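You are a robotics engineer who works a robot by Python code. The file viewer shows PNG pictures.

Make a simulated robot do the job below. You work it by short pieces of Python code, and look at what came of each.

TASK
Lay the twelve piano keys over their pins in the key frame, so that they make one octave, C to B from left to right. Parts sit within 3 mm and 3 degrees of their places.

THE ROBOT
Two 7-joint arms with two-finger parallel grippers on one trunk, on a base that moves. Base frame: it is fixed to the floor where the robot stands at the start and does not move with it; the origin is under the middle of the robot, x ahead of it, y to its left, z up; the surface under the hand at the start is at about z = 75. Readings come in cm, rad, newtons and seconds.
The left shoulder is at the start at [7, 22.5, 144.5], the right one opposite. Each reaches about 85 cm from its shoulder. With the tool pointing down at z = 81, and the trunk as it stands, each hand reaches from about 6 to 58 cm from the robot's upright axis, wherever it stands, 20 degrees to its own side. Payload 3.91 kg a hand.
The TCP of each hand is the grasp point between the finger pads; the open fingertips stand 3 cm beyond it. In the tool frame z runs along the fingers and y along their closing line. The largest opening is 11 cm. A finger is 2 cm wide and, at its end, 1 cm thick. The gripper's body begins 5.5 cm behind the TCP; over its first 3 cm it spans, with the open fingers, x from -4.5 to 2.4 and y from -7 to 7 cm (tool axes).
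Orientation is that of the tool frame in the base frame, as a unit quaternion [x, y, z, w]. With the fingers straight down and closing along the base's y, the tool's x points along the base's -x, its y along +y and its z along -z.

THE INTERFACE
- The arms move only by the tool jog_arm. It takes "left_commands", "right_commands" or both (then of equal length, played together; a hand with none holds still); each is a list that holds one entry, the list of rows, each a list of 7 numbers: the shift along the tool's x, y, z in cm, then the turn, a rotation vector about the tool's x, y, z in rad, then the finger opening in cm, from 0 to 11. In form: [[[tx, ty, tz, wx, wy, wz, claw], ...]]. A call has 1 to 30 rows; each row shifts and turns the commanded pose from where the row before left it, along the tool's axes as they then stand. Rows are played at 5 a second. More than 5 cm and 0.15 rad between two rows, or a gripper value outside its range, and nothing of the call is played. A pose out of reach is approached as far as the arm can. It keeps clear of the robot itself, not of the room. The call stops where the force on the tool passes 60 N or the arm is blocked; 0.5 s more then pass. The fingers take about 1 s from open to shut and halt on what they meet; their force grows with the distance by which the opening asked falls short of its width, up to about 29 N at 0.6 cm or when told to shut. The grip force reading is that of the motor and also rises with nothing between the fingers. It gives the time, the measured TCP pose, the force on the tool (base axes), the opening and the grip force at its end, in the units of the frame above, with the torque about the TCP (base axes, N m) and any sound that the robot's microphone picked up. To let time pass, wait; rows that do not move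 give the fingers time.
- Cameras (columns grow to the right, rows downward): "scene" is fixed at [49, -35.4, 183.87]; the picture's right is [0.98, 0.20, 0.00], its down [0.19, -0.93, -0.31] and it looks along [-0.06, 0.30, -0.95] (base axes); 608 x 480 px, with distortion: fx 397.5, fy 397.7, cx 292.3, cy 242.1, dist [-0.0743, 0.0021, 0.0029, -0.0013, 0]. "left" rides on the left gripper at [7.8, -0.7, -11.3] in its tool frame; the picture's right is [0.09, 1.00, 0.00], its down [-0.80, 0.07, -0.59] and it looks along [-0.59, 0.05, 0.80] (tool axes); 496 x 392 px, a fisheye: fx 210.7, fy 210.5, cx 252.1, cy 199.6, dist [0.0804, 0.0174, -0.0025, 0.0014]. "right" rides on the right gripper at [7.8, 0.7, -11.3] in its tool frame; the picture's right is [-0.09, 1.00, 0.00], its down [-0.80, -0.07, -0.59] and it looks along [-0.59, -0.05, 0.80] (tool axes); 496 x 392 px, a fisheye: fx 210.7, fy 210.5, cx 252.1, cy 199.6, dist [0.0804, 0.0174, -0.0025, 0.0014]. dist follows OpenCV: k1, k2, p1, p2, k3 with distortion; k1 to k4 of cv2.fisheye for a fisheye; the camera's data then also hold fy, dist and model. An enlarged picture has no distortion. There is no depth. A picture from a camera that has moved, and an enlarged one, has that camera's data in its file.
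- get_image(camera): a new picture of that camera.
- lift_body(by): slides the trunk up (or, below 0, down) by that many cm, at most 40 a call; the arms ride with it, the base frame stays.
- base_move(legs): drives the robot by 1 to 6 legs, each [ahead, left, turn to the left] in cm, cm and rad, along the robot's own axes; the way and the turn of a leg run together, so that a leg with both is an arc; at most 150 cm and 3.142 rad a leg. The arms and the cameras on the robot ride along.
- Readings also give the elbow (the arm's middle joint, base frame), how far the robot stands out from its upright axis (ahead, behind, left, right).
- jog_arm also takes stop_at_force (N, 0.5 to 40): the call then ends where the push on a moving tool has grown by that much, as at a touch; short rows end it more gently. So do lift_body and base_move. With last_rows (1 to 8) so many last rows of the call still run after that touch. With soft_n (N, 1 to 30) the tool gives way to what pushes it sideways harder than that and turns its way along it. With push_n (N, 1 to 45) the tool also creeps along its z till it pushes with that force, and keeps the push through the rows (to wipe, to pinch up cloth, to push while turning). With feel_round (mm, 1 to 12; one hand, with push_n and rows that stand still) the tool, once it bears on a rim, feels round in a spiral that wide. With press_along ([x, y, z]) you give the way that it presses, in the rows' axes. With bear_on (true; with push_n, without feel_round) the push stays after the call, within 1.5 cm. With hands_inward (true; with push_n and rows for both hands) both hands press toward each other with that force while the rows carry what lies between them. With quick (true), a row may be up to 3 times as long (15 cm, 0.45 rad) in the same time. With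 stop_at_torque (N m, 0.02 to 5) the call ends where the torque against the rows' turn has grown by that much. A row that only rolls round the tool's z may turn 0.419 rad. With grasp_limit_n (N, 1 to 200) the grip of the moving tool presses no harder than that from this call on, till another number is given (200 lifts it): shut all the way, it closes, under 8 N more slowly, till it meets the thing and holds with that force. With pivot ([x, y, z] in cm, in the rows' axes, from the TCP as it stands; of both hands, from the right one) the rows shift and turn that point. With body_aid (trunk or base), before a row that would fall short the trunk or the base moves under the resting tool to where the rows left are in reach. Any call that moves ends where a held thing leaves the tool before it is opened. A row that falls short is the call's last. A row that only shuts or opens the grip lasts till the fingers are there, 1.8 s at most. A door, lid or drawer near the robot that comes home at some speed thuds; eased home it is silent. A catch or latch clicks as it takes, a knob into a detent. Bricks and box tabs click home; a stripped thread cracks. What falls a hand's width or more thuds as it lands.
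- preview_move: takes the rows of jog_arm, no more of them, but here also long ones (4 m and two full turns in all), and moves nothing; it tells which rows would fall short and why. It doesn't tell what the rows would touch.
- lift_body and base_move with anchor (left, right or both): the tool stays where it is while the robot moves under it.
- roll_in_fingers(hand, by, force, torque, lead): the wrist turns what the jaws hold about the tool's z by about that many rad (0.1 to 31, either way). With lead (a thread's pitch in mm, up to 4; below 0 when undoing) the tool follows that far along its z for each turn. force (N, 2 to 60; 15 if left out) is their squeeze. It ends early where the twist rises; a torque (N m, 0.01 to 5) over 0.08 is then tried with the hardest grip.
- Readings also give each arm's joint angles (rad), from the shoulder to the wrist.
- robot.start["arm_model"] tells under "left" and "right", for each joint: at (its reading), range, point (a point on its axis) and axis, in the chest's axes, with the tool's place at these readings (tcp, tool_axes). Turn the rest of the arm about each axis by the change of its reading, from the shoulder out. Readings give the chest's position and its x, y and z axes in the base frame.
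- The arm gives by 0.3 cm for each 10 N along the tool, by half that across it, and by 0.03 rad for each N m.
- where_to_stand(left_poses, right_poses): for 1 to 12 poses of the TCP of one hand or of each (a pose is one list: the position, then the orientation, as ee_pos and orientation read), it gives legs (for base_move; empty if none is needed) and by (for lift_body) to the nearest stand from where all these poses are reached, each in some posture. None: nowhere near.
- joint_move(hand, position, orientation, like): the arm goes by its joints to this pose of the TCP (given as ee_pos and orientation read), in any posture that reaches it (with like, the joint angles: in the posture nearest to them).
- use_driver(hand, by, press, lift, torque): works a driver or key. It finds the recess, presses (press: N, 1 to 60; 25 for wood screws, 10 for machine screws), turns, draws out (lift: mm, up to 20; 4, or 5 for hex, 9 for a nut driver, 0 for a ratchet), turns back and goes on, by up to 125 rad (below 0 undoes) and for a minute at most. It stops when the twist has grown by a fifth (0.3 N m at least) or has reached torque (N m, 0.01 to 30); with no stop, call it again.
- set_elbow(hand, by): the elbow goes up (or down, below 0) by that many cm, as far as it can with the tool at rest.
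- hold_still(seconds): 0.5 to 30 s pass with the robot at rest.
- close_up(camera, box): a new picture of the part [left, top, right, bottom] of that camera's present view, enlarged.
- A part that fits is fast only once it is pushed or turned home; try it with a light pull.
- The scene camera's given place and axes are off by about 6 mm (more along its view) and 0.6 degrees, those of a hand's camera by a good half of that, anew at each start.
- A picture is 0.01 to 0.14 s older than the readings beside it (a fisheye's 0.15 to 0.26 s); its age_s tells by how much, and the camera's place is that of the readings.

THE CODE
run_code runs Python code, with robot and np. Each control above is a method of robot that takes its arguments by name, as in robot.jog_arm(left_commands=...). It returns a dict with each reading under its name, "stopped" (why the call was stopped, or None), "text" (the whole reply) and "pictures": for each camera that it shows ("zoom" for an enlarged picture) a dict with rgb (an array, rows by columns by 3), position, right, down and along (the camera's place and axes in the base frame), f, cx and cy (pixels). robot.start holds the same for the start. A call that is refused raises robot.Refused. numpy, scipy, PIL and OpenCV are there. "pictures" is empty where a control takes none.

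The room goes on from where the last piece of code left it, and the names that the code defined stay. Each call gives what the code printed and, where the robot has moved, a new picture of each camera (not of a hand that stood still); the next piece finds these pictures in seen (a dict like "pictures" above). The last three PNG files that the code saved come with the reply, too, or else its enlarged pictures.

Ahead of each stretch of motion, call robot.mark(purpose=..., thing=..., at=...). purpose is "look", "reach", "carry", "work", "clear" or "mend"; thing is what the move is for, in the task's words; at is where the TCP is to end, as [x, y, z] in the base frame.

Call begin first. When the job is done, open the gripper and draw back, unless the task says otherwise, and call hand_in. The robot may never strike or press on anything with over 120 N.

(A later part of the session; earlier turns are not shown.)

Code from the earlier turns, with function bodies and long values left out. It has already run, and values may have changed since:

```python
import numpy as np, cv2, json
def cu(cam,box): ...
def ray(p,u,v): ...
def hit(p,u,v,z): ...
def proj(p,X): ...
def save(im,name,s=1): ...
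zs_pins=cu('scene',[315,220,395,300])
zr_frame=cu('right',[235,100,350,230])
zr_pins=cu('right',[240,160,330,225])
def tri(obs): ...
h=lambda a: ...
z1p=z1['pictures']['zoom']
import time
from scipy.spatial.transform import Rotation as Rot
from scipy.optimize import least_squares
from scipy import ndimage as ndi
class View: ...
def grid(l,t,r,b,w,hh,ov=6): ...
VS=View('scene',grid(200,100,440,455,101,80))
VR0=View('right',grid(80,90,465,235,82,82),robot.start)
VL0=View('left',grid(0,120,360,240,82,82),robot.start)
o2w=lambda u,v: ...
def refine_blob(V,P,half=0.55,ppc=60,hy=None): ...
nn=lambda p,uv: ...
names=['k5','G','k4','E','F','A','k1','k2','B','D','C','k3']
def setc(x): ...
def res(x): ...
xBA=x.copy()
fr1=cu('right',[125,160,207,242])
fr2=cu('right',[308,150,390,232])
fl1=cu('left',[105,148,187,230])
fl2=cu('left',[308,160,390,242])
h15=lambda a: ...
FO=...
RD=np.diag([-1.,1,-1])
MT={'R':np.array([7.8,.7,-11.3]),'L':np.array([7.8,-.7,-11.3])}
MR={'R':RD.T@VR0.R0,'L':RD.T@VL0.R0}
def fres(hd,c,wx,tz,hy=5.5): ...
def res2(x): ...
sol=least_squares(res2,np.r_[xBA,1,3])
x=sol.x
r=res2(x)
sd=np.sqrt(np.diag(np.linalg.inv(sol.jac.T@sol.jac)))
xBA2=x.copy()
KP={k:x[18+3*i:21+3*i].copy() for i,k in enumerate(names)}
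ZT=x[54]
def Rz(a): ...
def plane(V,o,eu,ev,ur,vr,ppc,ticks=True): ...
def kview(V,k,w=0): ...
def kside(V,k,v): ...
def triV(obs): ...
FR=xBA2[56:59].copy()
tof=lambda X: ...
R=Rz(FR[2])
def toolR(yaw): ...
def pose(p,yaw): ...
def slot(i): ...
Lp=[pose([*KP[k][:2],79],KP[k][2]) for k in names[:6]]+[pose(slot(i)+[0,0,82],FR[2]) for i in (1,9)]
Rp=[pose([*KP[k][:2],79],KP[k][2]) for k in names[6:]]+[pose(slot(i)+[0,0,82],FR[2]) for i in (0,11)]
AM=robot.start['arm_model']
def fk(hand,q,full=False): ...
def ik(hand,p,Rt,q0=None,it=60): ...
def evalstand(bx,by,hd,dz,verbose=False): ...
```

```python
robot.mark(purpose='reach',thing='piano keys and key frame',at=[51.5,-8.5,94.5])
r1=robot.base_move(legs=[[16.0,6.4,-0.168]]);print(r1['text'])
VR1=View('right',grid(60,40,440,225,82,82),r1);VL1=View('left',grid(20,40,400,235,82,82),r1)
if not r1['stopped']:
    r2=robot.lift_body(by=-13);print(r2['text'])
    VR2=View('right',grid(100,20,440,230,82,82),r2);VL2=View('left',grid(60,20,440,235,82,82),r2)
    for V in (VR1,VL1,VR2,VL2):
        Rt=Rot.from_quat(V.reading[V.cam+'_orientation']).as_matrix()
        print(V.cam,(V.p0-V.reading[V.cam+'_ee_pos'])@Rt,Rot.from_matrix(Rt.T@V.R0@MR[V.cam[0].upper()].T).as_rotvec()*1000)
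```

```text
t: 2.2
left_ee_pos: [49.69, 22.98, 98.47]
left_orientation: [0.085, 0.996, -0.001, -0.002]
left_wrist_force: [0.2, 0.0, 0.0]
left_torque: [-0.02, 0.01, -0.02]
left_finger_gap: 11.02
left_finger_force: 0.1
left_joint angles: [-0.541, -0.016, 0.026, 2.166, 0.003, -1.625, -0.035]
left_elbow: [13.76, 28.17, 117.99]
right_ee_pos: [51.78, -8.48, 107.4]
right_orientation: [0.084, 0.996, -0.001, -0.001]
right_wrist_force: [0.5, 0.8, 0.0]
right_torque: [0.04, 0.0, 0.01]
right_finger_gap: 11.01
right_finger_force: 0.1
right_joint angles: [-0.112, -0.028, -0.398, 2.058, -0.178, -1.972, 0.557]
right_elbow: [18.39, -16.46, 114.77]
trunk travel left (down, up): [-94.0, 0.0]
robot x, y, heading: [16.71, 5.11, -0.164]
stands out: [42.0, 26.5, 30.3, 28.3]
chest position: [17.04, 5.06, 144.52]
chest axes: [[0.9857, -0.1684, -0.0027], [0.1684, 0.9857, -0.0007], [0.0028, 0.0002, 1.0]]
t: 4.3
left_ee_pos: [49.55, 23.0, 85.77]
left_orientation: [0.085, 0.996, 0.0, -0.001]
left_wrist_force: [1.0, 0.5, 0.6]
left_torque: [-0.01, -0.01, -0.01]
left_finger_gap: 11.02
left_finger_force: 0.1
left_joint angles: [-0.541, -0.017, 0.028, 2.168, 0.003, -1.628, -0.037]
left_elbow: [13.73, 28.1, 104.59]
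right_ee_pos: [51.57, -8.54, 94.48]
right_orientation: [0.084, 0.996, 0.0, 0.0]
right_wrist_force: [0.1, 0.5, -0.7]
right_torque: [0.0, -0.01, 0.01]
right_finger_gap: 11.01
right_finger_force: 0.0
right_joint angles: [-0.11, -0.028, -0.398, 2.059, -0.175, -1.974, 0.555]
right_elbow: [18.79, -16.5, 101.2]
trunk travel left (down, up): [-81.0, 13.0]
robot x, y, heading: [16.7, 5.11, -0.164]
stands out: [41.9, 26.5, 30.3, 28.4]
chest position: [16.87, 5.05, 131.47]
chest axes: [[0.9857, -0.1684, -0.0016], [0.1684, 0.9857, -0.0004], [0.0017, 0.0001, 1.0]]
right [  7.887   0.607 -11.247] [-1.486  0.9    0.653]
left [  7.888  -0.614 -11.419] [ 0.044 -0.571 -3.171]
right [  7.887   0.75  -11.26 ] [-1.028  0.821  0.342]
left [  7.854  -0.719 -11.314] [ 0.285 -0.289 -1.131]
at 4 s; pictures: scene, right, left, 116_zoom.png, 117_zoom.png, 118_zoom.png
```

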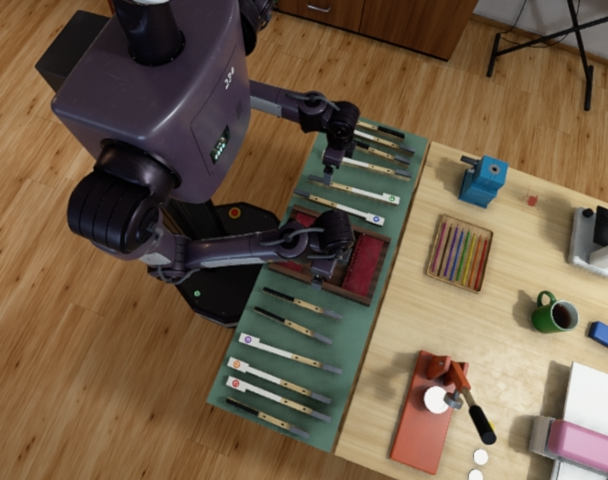

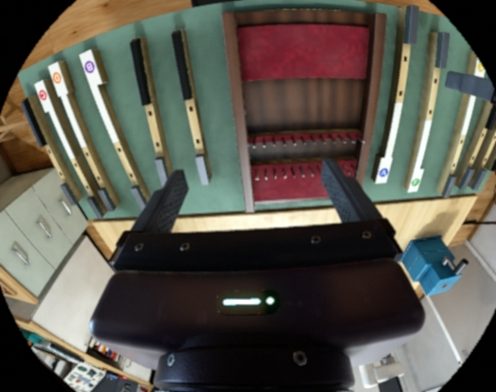

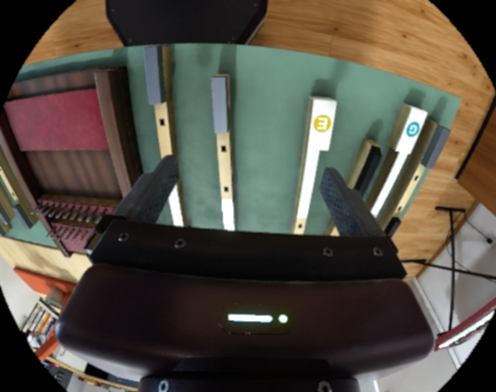

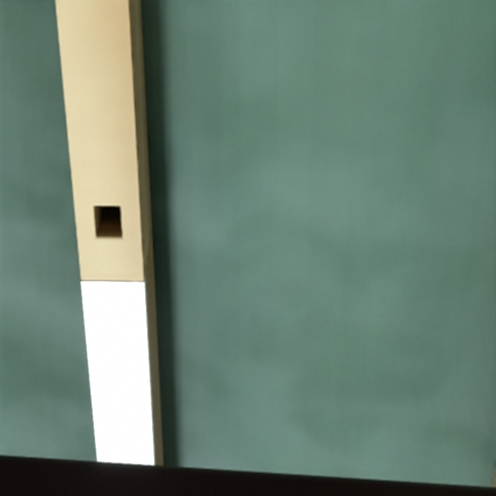

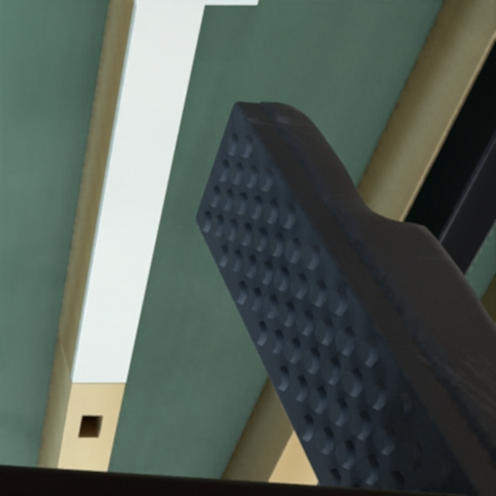

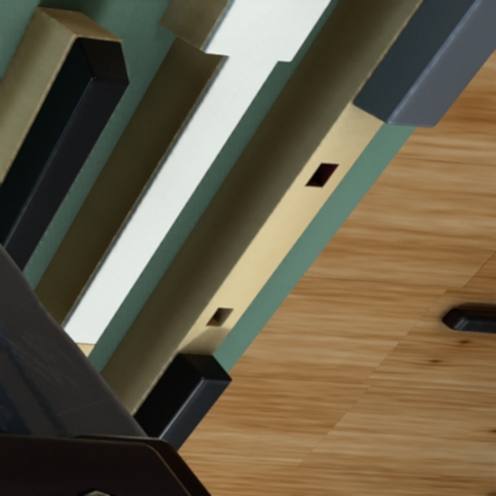

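```python
G=dict(p=1.37,dh=4.9,hw=.625,uF=-18.05,uH=-13.03,uW=-3.85,uB=9.45,hl=.34,hv=.24,H=2.0,uL=4.55,hL=1.2,wL=.6,uK=-12.9,uK2=-3.95,bw=.55,tw=.45,hK=1.2,hh=1.115,
       fw=8.45,f0=-17.2,f1=-10.55,fz=-1.05,b0=-2.95,b1=-1.95,r0=1.65,r1=8.47,pr=.18,ph=2.65)
ORDER=['C','C#','D','D#','E','F','F#','G','G#','A','A#','B'];WH='CDEFGAB'
def hoff(k,g=G): return (3-WH.index(k))*12*g['p']/7-(5.5-ORDER.index(k))*g['p']
def key_edges(k,g=G):
    # (name, P0, P1, outward direction, kind)
    E=[];hw=g['hw']
    for s in(1,-1):
        E.append(('wood',(-3.4,s*hw,0),(3.4,s*hw,0),(0,s,0),'fall'))
        for c in(-g['dh']/2,g['dh']/2):
            E.append(('holev',(c-.2,s*g['hv'],0),(c+.2,s*g['hv'],0),(0,-s,0),'fall'))
            E.append(('holeu',(c+s*g['hl'],-.12,0),(c+s*g['hl'],.12,0),(-s,0,0),'fall'))
    if k in WH:
        o=hoff(k,g);hh=g['hh']
        for s in(1,-1):
            E.append(('tail',(-12.7,s*hw,0),(-4.1,s*hw,0),(0,s,0),'fall'))
            E.append(('head',(-17.8,o+s*hh,0),(-13.3,o+s*hh,0),(0,s,0),'fall'))
            if s*o+hh-hw>.4: E.append(('shoulder',(g['uH'],s*(hw+.15),0),(g['uH'],o+s*(hh-.15),0),(1,0,0),'fall'))
        E.append(('front',(g['uF'],o-hh+.2,0),(g['uF'],o+hh-.2,0),(-1,0,0),'fall'))
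        E.append(('ww',(g['uW'],-.45,0),(g['uW'],.45,0),(1,0,0),'blue'))
    else:
        for s in(1,-1):
            E.append(('kbase',(-12.4,s*g['bw'],0),(-4.4,s*g['bw'],0),(0,s,0),'rise'))
            E.append(('ktop',(-12.0,s*g['tw'],g['hK']),(-4.4,s*g['tw'],g['hK']),(0,s,0),'sil'))
    return E
def key_boxes(k,g=G):
    B=[((g['uL'],-g['wL'],0),(g['uB'],g['wL'],g['hL']))]
    if k in WH:
        o=hoff(k);B+=[((g['uH'],-g['hw'],-g['H']),(g['uB'],g['hw'],0)),((g['uF'],o-g['hh'],-g['H']),(g['uH'],o+g['hh'],0))]
    else: B+=[((g['uK'],-g['hw'],-g['H']),(g['uB'],g['hw'],0)),((g['uK']+.3,-g['tw'],0),(g['uK2'],g['tw'],g['hK']))]
    return B
def frame_edges(g=G):
    E=[];w=8.0
    for nm,z,s in(('f0',g['fz'],-1),('f1',g['fz'],1),('b0',0,-1),('b1',0,1),('r0',0,-1),('r1',0,1)):
        E.append((nm,(g[nm],-w,z),(g[nm],w,z),(s,0,0),'red'))
    for s in(1,-1):
        E.append(('fside',(-16.8,s*g['fw'],g['fz']),(-11,s*g['fw'],g['fz']),(0,s,0),'red'))
        E.append(('rside',(2,s*g['fw'],0),(8.1,s*g['fw'],0),(0,s,0),'red'))
    for i in range(12):
        for u in(-g['dh']/2,g['dh']/2):
            v=(5.5-i)*g['p'];E.append(('pin',(u,v,.9),(u,v,2.0),(0,1,0),'pin'))
    return E
def frame_boxes(g=G):
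    B=[((-19,g['fw'],-2),(10.2,10,.55)),((-19,-10,-2),(10.2,-g['fw'],.55))]
    return B
def pin_boxes(g=G):
    return [((u-.25,(5.5-i)*g['p']-.28,0),(u+.25,(5.5-i)*g['p']+.28,g['ph'])) for i in range(12) for u in(-g['dh']/2,g['dh']/2)]
def hand_boxes(gap):
    B=[((-5,-7.3,-16),(2.75,7.3,-5.3))]
    for s in(1,-1):
        a,b=sorted((s*(gap/2-.05),s*(gap/2+1.15)));B.append(((-1.15,a,0),(1.15,b,3.1)))
        a,b=sorted((s*(gap/2-.05),s*(gap/2+1.7)));B.append(((-1.15,a,-6),(1.15,b,1.2)))
    return B
def occluded(c,X,occ,eps=.03):
    out=np.zeros(len(X),bool)
    for (p,R),Bs in occ:
        o=(c-p)@R;D=(X-c)@R;D=np.where(np.abs(D)<1e-9,1e-9,D)
        for lo,hi in Bs:
            t1=(np.array(lo)+eps-o)/D;t2=(np.array(hi)-eps-o)/D
            tn=np.minimum(t1,t2).max(1);tf=np.maximum(t1,t2).min(1)
            out|=(tn<tf)&(tn<1)&(tf>0)
    return out
CAL={'right':xBA2[6:12].copy(),'left':xBA2[12:18].copy(),'scene':xBA2[:6].copy()}
MT={'right':np.array([7.83,.685,-11.3]),'left':np.array([7.83,-.685,-11.3])}
def mountR(s):
    t=np.arcsin(.594);R=np.array([[0,-np.cos(t),-np.sin(t)],[1,0,0],[0,-np.sin(t),np.cos(t)]]);return Rz(s*np.radians(5))@R
MR={'right':mountR(1),'left':mountR(-1)};print(MR)
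def apply(V,c=None,d=None):
    c=CAL[V.cam] if c is None else c
    if V.cam=='scene':
        V.p=V.p0+V.R0@c[:3];V.R=V.R0@Rot.from_rotvec(c[3:]).as_matrix();return
    Rt=V.R0@MR[V.cam].T;pt=V.p0-Rt@MT[V.cam];V.tool0=(pt,Rt)
    if d is not None: pt=pt+d[:3];Rt=Rot.from_rotvec(d[3:]).as_matrix()@Rt
    V.tool=(pt,Rt);R0=Rt@MR[V.cam]
    V.p=pt+Rt@MT[V.cam]+R0@c[:3];V.R=R0@Rot.from_rotvec(c[3:]).as_matrix()
for V in (VS,VR0,VL0,VR1,VL1,VR2,VL2): apply(V)
R=Rz(FR[2])
save(np.vstack([plane(V,np.r_[FR[:2],77.55]+s*R[:,0],-R[:,1],R[:,2],(-9,9),(-1,3.3),80) for V in (VR1,VR2) for s in (-2.45,2.45)]),'a.png')
save(cu('right',[245,120,327,202])['rgb'],'b.png',2)
save(cu('left',[190,130,270,210])['rgb'],'c.png',2)
```

```text
{'right': array([[-0.087, -0.801, -0.592],
       [ 0.996, -0.07 , -0.052],
       [ 0.   , -0.594,  0.804]]), 'left': array([[ 0.087, -0.801, -0.592],
       [ 0.996,  0.07 ,  0.052],
       [ 0.   , -0.594,  0.804]])}
at 4 s; pictures: a.png, b.png, c.png
```

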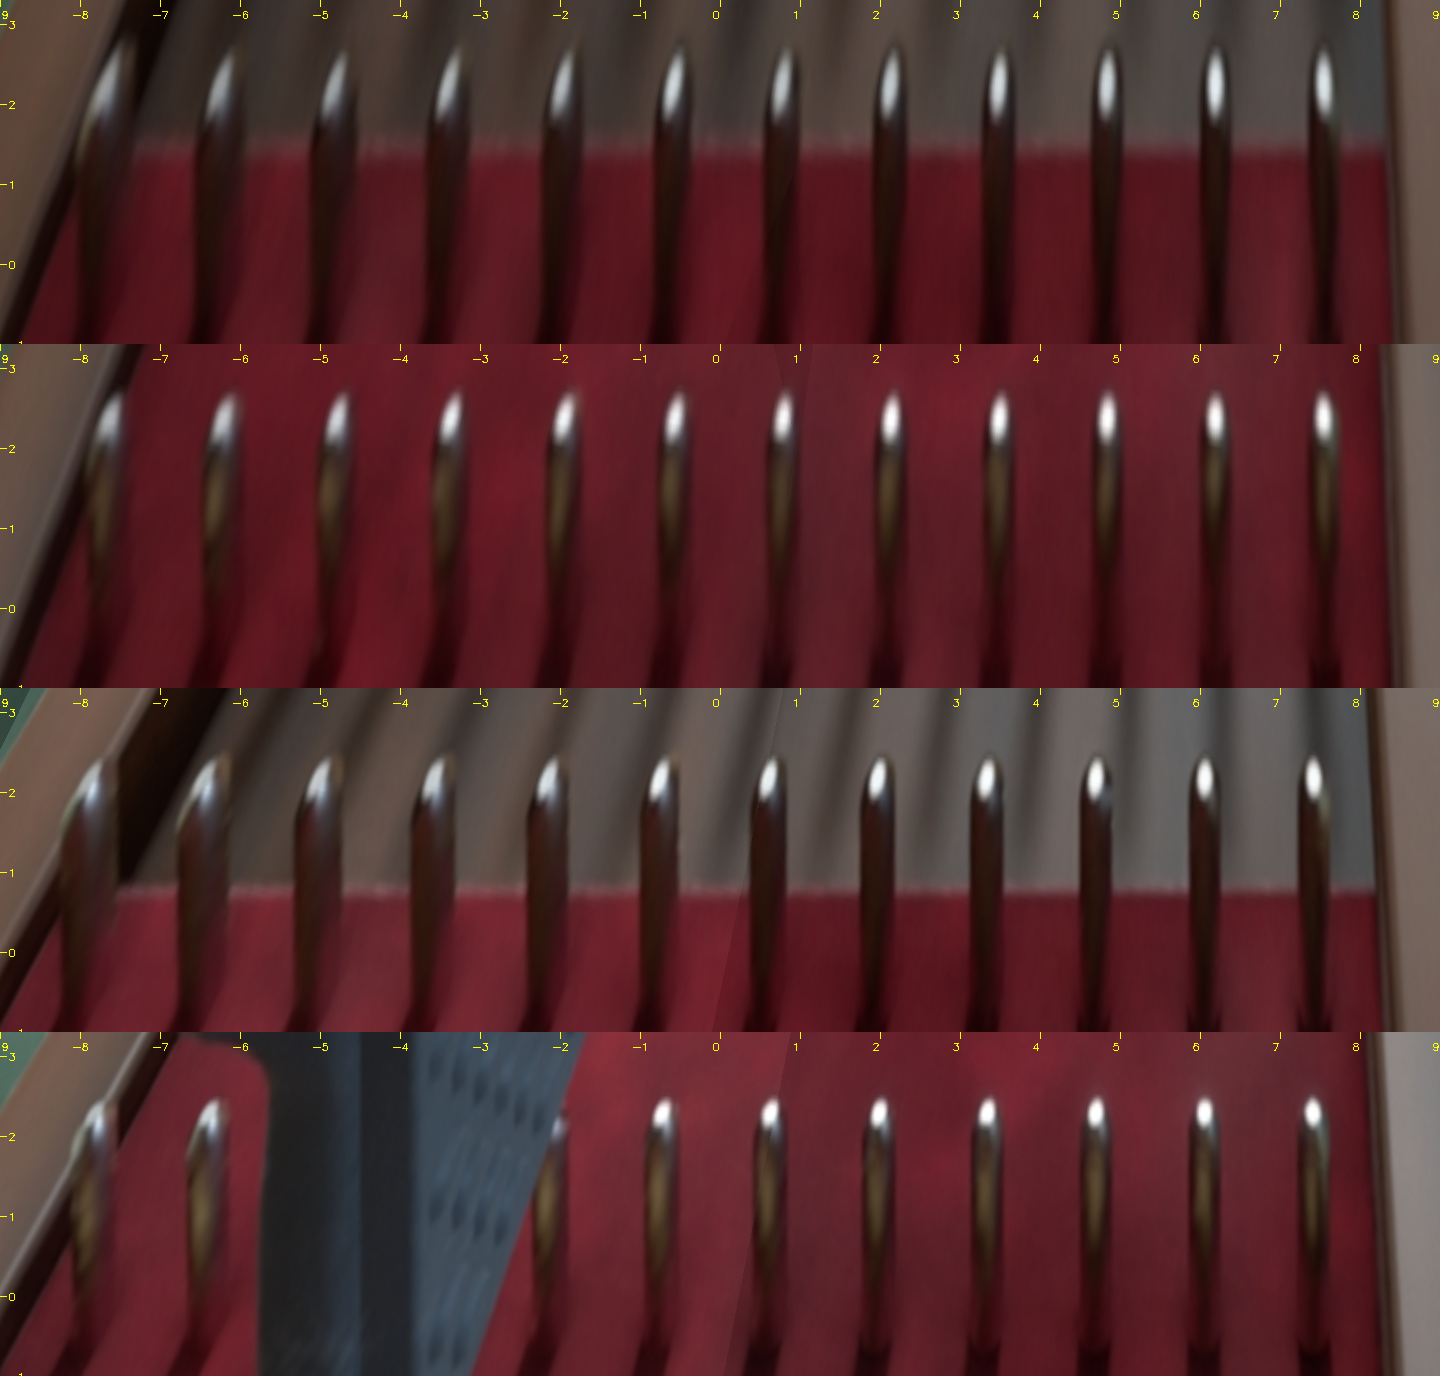

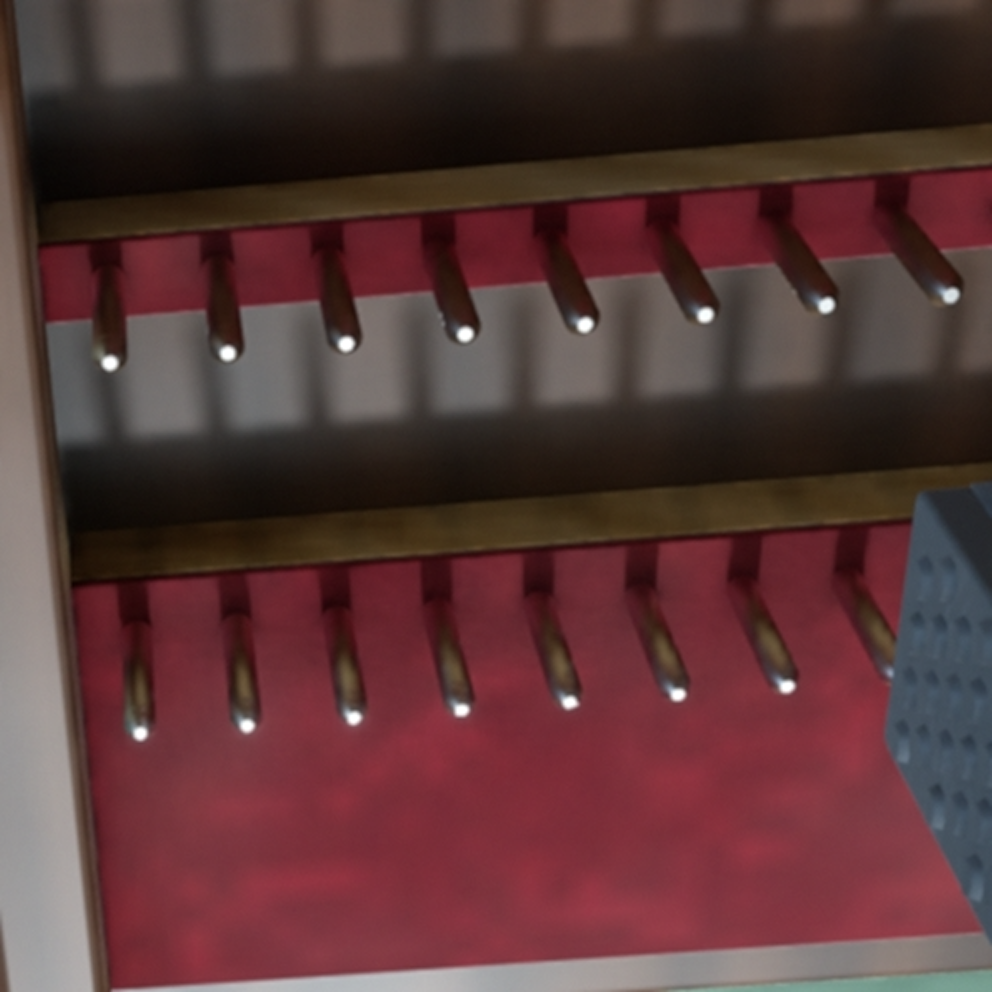

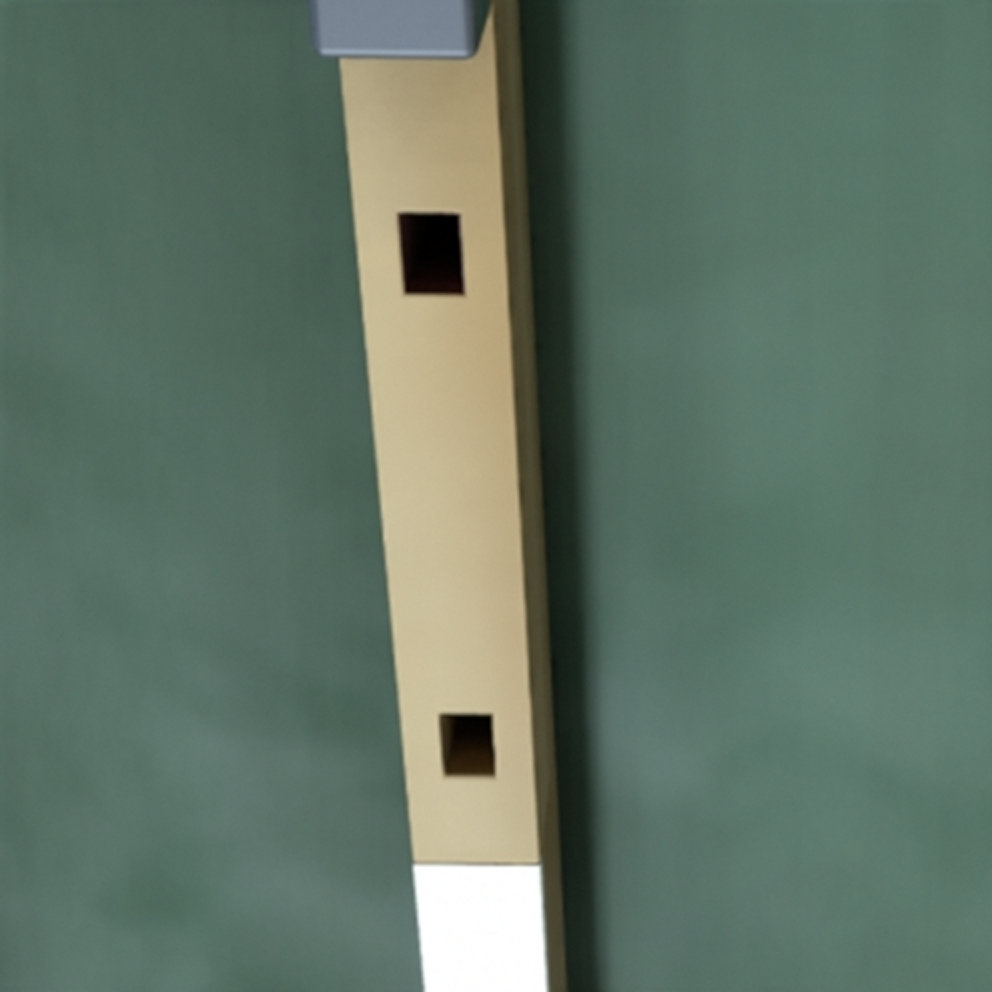

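```python
def unit(a): a=np.asarray(a,float);return a/np.linalg.norm(a,axis=-1,keepdims=True)
def edges_of(k,g=G): return frame_edges(g) if k=='frame' else key_edges(k,g)
def measure(V,k,P,occ,w=.25,step=.35,only=None):
    p,R=P;out=[];E=edges_of(k);jobs=[]
    for ei,(nm,a,b,o,kind) in enumerate(E):
        if only and nm not in only: continue
        a=p+R@np.array(a,float);b=p+R@np.array(b,float);o=R@np.array(o,float);L=np.linalg.norm(b-a);t=(b-a)/L
        n=max(2,int(L/step)+1);X=a+np.linspace(0,1,n)[:,None]*(b-a)
        d=X-V.p;dist=np.linalg.norm(d,axis=1);m=unit(np.cross(d,t));m*=np.sign(m@o)[:,None]
        if kind=='sil' and (d[0]@o)<0.12*dist[0]: continue
        if kind=='rise' and (d[0]@o)>0.05*dist[0]: continue
        if kind=='pin' and (V.cam=='scene' or abs(unit(d[0])@t)>.93): continue
        fs=np.abs(m@o).mean()
        if fs<.45 and kind!='pin': continue
        ww=min(w,.18*fs) if nm.startswith('hole') else w
        oc=[x for kk,x in occ.items() if kk!=k and not(kk=='pins' and kind=='pin')]
        ex=.2 if kind=='pin' else 0
        ok=(unit(d)@V.R[:,2]>.35)&~occluded(V.p,X,oc+([occ[k]] if k in occ else []))
        for s in(1,-1): ok&=~occluded(V.p,X+s*(min(ww,.15)+ex+.03)*m,oc)
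        if not ok.any(): continue
        jobs.append((ei,kind,X[ok],m[ok],t,dist[ok],ww))
    if not jobs: return np.zeros((0,4))
    ds=.01;ss=np.arange(-w-.32,w+.3201,ds)
    Q=np.concatenate([X[:,None,None]+ss[None,:,None,None]*m[:,None,None]+np.array([-.06,0,.06])[None,None,:,None]*t for _,_,X,m,t,_,_ in jobs])
    I=V.samp(V.norm(Q)).mean(2);c=0
    for ei,kind,X,m,t,dist,ww in jobs:
        for j in range(len(X)):
            pr=I[c];c+=1
            if np.isnan(pr).any(): continue
            px=dist[j]/(2300 if V.cam=='scene' else 1200);sg=max(1,.8*px/ds)
            gr=ndi.gaussian_filter1d(pr,sg,axis=0,order=1)*sg*3.5
            if kind=='fall': s=-gr.mean(1);th=18
            elif kind in('rise','sil'): s=gr.mean(1);th=15
            elif kind=='blue': s=-gr[:,2];th=20
            elif kind=='red': s=-(gr[:,0]-gr[:,1]);th=14
            elif kind=='pin':
                q=int(round(.195/ds));a=np.maximum(np.roll(gr[:,0],-q),0);b=np.maximum(np.roll(-gr[:,0],q),0)
                s=np.sqrt(ndi.gaussian_filter1d(a,1.5)*ndi.gaussian_filter1d(b,1.5));th=10
            idx=np.where(np.abs(ss)<=ww)[0];i=idx[np.argmax(s[idx])]
            if kind=='fall':
                pk=[q for q in idx if s[q]>s[q-1] and s[q]>=s[q+1] and s[q]>.4*s[i] and s[q]>th and q<=i]
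                if pk: i=pk[0]
            if s[i]<th or s[i]<s[i-1] or s[i]<s[i+1]: continue
            off=ss[i]+ds*.5*(s[i-1]-s[i+1])/(s[i-1]-2*s[i]+s[i+1]-1e-9)
            out.append([ei,*V.norm(X[j]+off*m[j]),off])
    return np.array(out).reshape(-1,4)
def eres(V,E,P,M):
    # signed distance (cm) of measured rays from model lines, and range
    p,R=P;ei=M[:,0].astype(int);A=(np.array([e[1] for e in E],float)@R.T+p)[ei]-V.p;B=(np.array([e[2] for e in E],float)@R.T+p)[ei]-V.p
    d=V.dirs(M[:,1:3]);m=unit(np.cross(d,B-A));return -(m*A).sum(1),np.linalg.norm((A+B)/2,axis=1)
W={k:(np.r_[KP[k][:2],ZT],Rz(KP[k][2])) for k in names};W['frame']=(np.r_[FR[:2],77.55],Rz(FR[2]))
def make_occ(W,hands=()):
    occ={k:(P,frame_boxes() if k=='frame' else key_boxes(k)) for k,P in W.items()}
    occ['pins']=(W['frame'],pin_boxes())
    for i,(P,gap) in enumerate(hands): occ['hand%d'%i]=(P,hand_boxes(gap))
    return occ
VA=[VS,VR0,VL0,VR1,VL1,VR2,VL2]
gk=['p','dh','hw','uF','uH','uW','hl','hv','hh','bw','tw','hK','fw','f0','f1','fz','b0','b1','r0','r1']
G0=dict(G)
xb=np.r_[CAL['scene'],CAL['right'],CAL['left'],np.zeros(36),np.ravel([KP[k] for k in names]),ZT,FR,77.55,[G[k] for k in gk],.94,3.0]
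def unpack(x):
    C={'scene':x[:6],'right':x[6:12],'left':x[12:18]};apply(VS,C['scene'])
    for i,V in enumerate(VA[1:]): apply(V,C[V.cam],x[18+6*i:24+6*i])
    W={k:(np.r_[x[54+3*i:56+3*i],x[90]],Rz(x[56+3*i])) for i,k in enumerate(names)};W['frame']=(np.r_[x[91:93],x[94]],Rz(x[93]))
    g=dict(G0);g.update(zip(gk,x[95:-2]));return C,W,g
FO['right']=FO['R'];FO['left']=FO['L']
def bres(x):
    C,W,g=unpack(x);E={k:edges_of(k,g) for k in W};r=[]
    for V,k,M in MS:
        e,d=eres(V,E[k],W[k],M);r.append(e/(.012+d*(.00015 if V.cam=='scene' else .0005)))
    r=np.concatenate(r);r=np.sign(r)*np.sqrt(np.log1p(r*r))
    sv=np.concatenate([np.r_[[.03*s]*3,[.0005*s]*3] for s in (1,1,4,4,2,2)])
    return np.r_[r,x[:18]/np.r_[.4,.4,.7,[.007]*3,[.22,.22,.4],[.004]*3,[.22,.22,.4],[.004]*3],x[18:54]/sv,(x[95:-2]-[G0[k] for k in gk])/.2,
       fres('right',C['right'],*x[-2:])/1e-3,fres('left',C['left'],*x[-2:])/1e-3,(x[-2]-1)/.1,(x[-1]-3)/.1]
t0=time.time()
for w in(.35,.2,.1):
    C,W,g=unpack(xb);G.update(g);MS=[]
    for V in VA:
        occ=make_occ(W,[(V.tool,11)] if V.cam!='scene' else [])
        for k in W:
            M=measure(V,k,W[k],occ,w,step=.8)
            if len(M): MS.append((V,k,M))
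    sol=least_squares(bres,xb,max_nfev=12,x_scale='jac');xb=sol.x;print(w,len(sol.fun),np.sqrt((sol.fun**2).mean()),time.time()-t0)
C,W,g=unpack(xb);G.update(g);CAL.update({k:v.copy() for k,v in C.items()})
print(xb[:54].reshape(-1,6)*[1,1,1,1e3,1e3,1e3]);print({k:round(float(v),3) for k,v in G.items()});print(xb[90:95],xb[-2:]);print(sol.fun[-18:])
sd=np.sqrt(np.diag(np.linalg.inv(sol.jac.T@sol.jac)));print(sd[:18].reshape(3,6)*[1,1,1,1e3,1e3,1e3],sd[90:97])
print(xb[54:90].reshape(-1,3))
```

```text
0.35 4332 0.5277266101572352 19.804409980773926
0.2 4367 0.4964724466738465 31.83081603050232
0.1 4297 0.4406882984835321 43.46380639076233
[[ 0.095 -0.189  1.469  9.672  3.224  5.619]
 [-0.105 -0.09  -0.39   2.867  1.263 -4.951]
 [ 0.099 -0.09   0.61  -1.234 -2.087 -2.267]
 [-0.01   0.011  0.013  0.22   0.037  0.187]
 [-0.008 -0.007 -0.057 -0.252  0.297  0.016]
 [ 0.071  0.077  0.047  0.538  0.746 -0.255]
 [ 0.036 -0.161  0.054  2.337 -0.847 -1.324]
 [ 0.072 -0.022  0.136 -0.923 -0.09  -0.549]
 [-0.027  0.019  0.024  0.101 -1.154 -0.197]]
{'p': 1.378, 'dh': 4.892, 'hw': 0.627, 'uF': -18.027, 'uH': -13.014, 'uW': -3.852, 'uB': 9.45, 'hl': 0.342, 'hv': 0.24, 'H': 2.0, 'uL': 4.55, 'hL': 1.2, 'wL': 0.6, 'uK': -12.9, 'uK2': -3.95, 'bw': 0.549, 'tw': 0.439, 'hK': 1.138, 'hh': 1.125, 'fw': 8.351, 'f0': -17.427, 'f1': -10.761, 'fz': -0.998, 'b0': -3.151, 'b1': -2.173, 'r0': 1.442, 'r1': 8.202, 'pr': 0.18, 'ph': 2.65}
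[76.879 57.753 -1.91  -0.168 77.667] [0.94  2.941]
[ 0.891  0.275 -0.144 -0.367 -0.745 -0.265 -0.311 -0.401 -0.273  0.572 -0.334  0.321  0.241 -0.917  0.657  0.714 -0.601 -0.588]
[[0.097 0.077 0.126 0.623 0.849 0.847]
 [0.014 0.055 0.075 0.654 0.68  0.747]
 [0.014 0.055 0.074 0.703 0.678 0.722]] [0.1   0.041 0.028 0.001 0.1   0.002 0.006]
[[ 57.157  42.863   2.978]
 [ 64.037  37.725  -0.19 ]
 [ 62.993  33.586  -0.206]
 [ 63.656  28.147  -0.092]
 [ 52.355  19.915   3.047]
 [ 48.828  14.114   2.986]
 [ 49.706 -16.628  -0.17 ]
 [ 48.319 -22.814  -0.226]
 [ 51.786 -30.615  -0.108]
 [ 50.288 -37.65   -0.171]
 [ 51.185 -41.815  -0.169]
 [ 46.648 -46.274  -0.186]]
at 4 s; pictures: none, as the robot has not moved
```

```python
G.update(ph=2.6,le=.8,la=0.,b0=-2.94,b1=-1.96,f0=-17.22,f1=-10.55,r0=1.65,r1=8.41)
def tips(V,P,g=G):
    p,R=P;Cn=np.array([(u,(5.5-i)*g['p'],g['ph']-.2) for i in range(12) for u in(-g['dh']/2,g['dh']/2)])@R.T+p
    l=np.array([np.cos(g['le'])*np.cos(g['la']),np.cos(g['le'])*np.sin(g['la']),np.sin(g['le'])])
    return Cn+.2*unit(unit(V.p-Cn)+l)
def meas_tips(V,P,occ,w=.3):
    X=tips(V,P);oc=[x for k,x in occ.items() if k not in('pins','frame')];out=[]
    a=np.arange(-w,w+1e-6,.015);A,B=np.meshgrid(a,a)
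    for j,x in enumerate(X):
        d=unit(x-V.p);e1=unit(np.cross(d,[0,1,0.]));e2=np.cross(d,e1)
        if d@V.R[:,2]<.35 or abs(d@P[1][:,1])>.55: continue
        if occluded(V.p,np.array([x,x+.22*e1,x-.22*e1,x+.22*e2,x-.22*e2]),oc).any(): continue
        Q=x+A[...,None]*e1+B[...,None]*e2;I=V.samp(V.norm(Q))
        if np.isnan(I).any(): continue
        I=ndi.gaussian_filter(I.min(-1),1);I[occluded(V.p,Q.reshape(-1,3),oc,eps=-.06).reshape(A.shape)]=0
        mx=I.max();bg=np.median(I)
        if mx<110 or mx-bg<60: continue
        lab,n=ndi.label(I>bg+.6*(mx-bg));m=lab==lab.flat[I.argmax()];ar=m.sum()*.015**2
        if ar>.07 or ar<.006 or m[0].any() or m[-1].any() or m[:,0].any() or m[:,-1].any(): continue
        out.append([j,*V.norm(Q[m].mean(0))])
    return np.array(out).reshape(-1,3)
def tres(V,P,T,g=G):
    X=tips(V,P,g)[T[:,0].astype(int)]-V.p;d=V.dirs(T[:,1:]);e1=unit(np.cross(d,[0,1,0.]));e2=np.cross(d,e1)
    return np.r_[(X*e1).sum(1),(X*e2).sum(1)],np.tile(np.linalg.norm(X,axis=1),2)
gk=['p','dh','hw','uF','uH','uW','hl','hv','hh','bw','tw','hK','fw','f0','f1','fz','b0','b1','r0','r1','ph','le','la']
G0=dict(G);xb=np.r_[xb[:95],[G[k] for k in gk],xb[-2:]];xb[91:93]-=.21*Rz(xb[93])[:2,0]
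bres_old=bres
def bres2(x):
    r0=bres_old(x);C,W,g=unpack(x);r=[]
    for V,T in TS:
        e,d=tres(V,W['frame'],T,g);r.append(e/(.008+d*.0003))
    r=np.concatenate(r);return np.r_[np.sign(r)*np.sqrt(np.log1p(r*r)),r0]
for w in(.2,.1):
    C,W,g=unpack(xb);G.update(g);MS=[];TS=[]
    for V in VA:
        occ=make_occ(W,[(V.tool,11)] if V.cam!='scene' else [])
        for k in W:
            M=measure(V,k,W[k],occ,w,step=.8)
            if len(M): MS.append((V,k,M))
        if V.cam!='scene':
            T=meas_tips(V,W['frame'],occ,.35)
            if len(T): TS.append((V,T))
    sol=least_squares(bres2,xb,max_nfev=20,x_scale='jac');xb=sol.x;print(w,len(sol.fun),np.sqrt((sol.fun**2).mean()),[len(T) for V,T in TS])
C,W,g=unpack(xb);G.update(g);CAL.update({k:v.copy() for k,v in C.items()})
print(xb[:54].reshape(-1,6)*[1,1,1,1e3,1e3,1e3]);print({k:round(float(v),3) for k,v in G.items()});print(xb[90:95],xb[-2:])
for V,T in TS: print(tres(V,W['frame'],T)[0].std())
for V,k,M in MS:
    if k=='frame':
        E=edges_of(k);e,d=eres(V,E,W[k],M);nm=np.array([E[int(i)][0] for i in M[:,0]])
        print(VA.index(V),{str(n):(int((nm==n).sum()),round(float(e[nm==n].mean()),3),round(float(e[nm==n].std()),3)) for n in set(nm)})
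def persp(V,X,half,size=900,objs=None,marks=(),hy=None):
    d=unit(np.asarray(X,float)-V.p);dist=np.linalg.norm(X-V.p);ex=unit(np.cross(d,W['frame'][1][:,0]));ey=np.cross(d,ex);f=size/2/half*dist
    sy=size if hy is None else int(size*hy/half)
    U,Vv=np.meshgrid(np.arange(size)-size/2,np.arange(sy)-sy/2)
    im=np.nan_to_num(V.samp(V.norm(V.p+d*f+U[...,None]*ex+Vv[...,None]*ey))).clip(0,255).astype(np.uint8).copy()
    def px(P): q=P-V.p;return (int(16*(size/2+f*(q@ex)/(q@d))),int(16*(sy/2+f*(q@ey)/(q@d))))
    for k,(p,R) in (objs or {}).items():
        for e in edges_of(k): cv2.line(im,px(p+R@np.array(e[1],float)),px(p+R@np.array(e[2],float)),(0,255,255) if k=='frame' else (255,0,255),1,cv2.LINE_AA,4)
        if k=='frame':
            for t in tips(V,(p,R)): cv2.circle(im,px(t),24,(255,0,0),-1,cv2.LINE_AA,4)
    for m in marks: cv2.circle(im,px(np.asarray(m,float)),32,(0,255,0),-1,cv2.LINE_AA,4)
    return im
save(persp(VR2,W['frame'][0]+[-5,0,0],11,1200,W),'a.png');save(persp(VL2,W['E'][0]+[-13,0,0],14,1300,W,hy=10),'b.png')
```

```text
0.2 4548 0.5672432682752814 [24, 24, 4, 19]
0.1 4447 0.5050635689123879 [24, 24, 4, 19]
[[ 0.095 -0.189  1.469  9.672  3.224  5.619]
 [-0.105 -0.09  -0.39   2.867  1.263 -4.951]
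 [ 0.099 -0.09   0.61  -1.234 -2.087 -2.267]
 [-0.01   0.011  0.013  0.22   0.037  0.187]
 [-0.008 -0.007 -0.057 -0.252  0.297  0.016]
 [ 0.071  0.077  0.047  0.538  0.746 -0.255]
 [ 0.036 -0.161  0.054  2.337 -0.847 -1.324]
 [ 0.072 -0.022  0.136 -0.923 -0.09  -0.549]
 [-0.027  0.019  0.024  0.101 -1.154 -0.197]]
{'p': 1.378, 'dh': 4.892, 'hw': 0.627, 'uF': -18.027, 'uH': -13.014, 'uW': -3.852, 'uB': 9.45, 'hl': 0.342, 'hv': 0.24, 'H': 2.0, 'uL': 4.55, 'hL': 1.2, 'wL': 0.6, 'uK': -12.9, 'uK2': -3.95, 'bw': 0.549, 'tw': 0.439, 'hK': 1.138, 'hh': 1.125, 'fw': 8.351, 'f0': -17.22, 'f1': -10.55, 'fz': -0.998, 'b0': -2.94, 'b1': -1.96, 'r0': 1.65, 'r1': 8.41, 'pr': 0.18, 'ph': 2.6, 'le': 0.8, 'la': -0.0}
[76.879 57.546 -1.875 -0.168 77.667] [0.94  2.941]
0.06652575156855225
0.07687236335427619
0.13420482814570386
0.06709923075642153
0 {'rside': (8, -0.013, 0.003), 'f0': (21, 0.002, 0.003), 'b1': (21, 0.003, 0.005), 'r1': (21, 0.005, 0.003), 'b0': (21, -0.005, 0.007), 'r0': (21, -0.0, 0.004), 'f1': (21, 0.0, 0.006), 'fside': (8, -0.011, 0.007)}
1 {'rside': (11, -0.012, 0.01), 'pin': (26, 0.044, 0.048), 'f0': (21, 0.009, 0.005), 'b1': (10, -0.008, 0.007), 'b0': (21, -0.009, 0.012), 'r0': (21, -0.005, 0.008), 'f1': (21, -0.004, 0.005), 'fside': (8, -0.005, 0.006)}
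2 {'f1': (7, -0.006, 0.007), 'f0': (13, -0.004, 0.007), 'fside': (8, -0.005, 0.003)}
3 {'rside': (13, -0.012, 0.007), 'pin': (8, 0.063, 0.022), 'f0': (7, 0.003, 0.003), 'b1': (8, -0.005, 0.003), 'r1': (19, 0.001, 0.003), 'b0': (21, 0.006, 0.007), 'r0': (21, 0.01, 0.005), 'f1': (21, 0.004, 0.007), 'fside': (13, -0.001, 0.012)}
4 {'rside': (6, 0.016, 0.015), 'pin': (16, 0.042, 0.037), 'f0': (20, -0.012, 0.019), 'b1': (1, 0.001, 0.0), 'r1': (5, 0.023, 0.007), 'b0': (18, 0.003, 0.01), 'r0': (11, -0.001, 0.007), 'f1': (20, 0.002, 0.011), 'fside': (7, 0.019, 0.002)}
5 {'rside': (9, -0.005, 0.003), 'pin': (16, 0.042, 0.049), 'f0': (21, 0.006, 0.003), 'b1': (7, -0.006, 0.001), 'r1': (16, 0.0, 0.002), 'b0': (21, 0.001, 0.007), 'r0': (17, 0.003, 0.009), 'f1': (21, -0.005, 0.004), 'fside': (15, 0.002, 0.007)}
6 {'f1': (12, -0.002, 0.003), 'f0': (11, 0.006, 0.004), 'b0': (3, 0.0, 0.007)}
at 4 s; pictures: a.png, b.png
```

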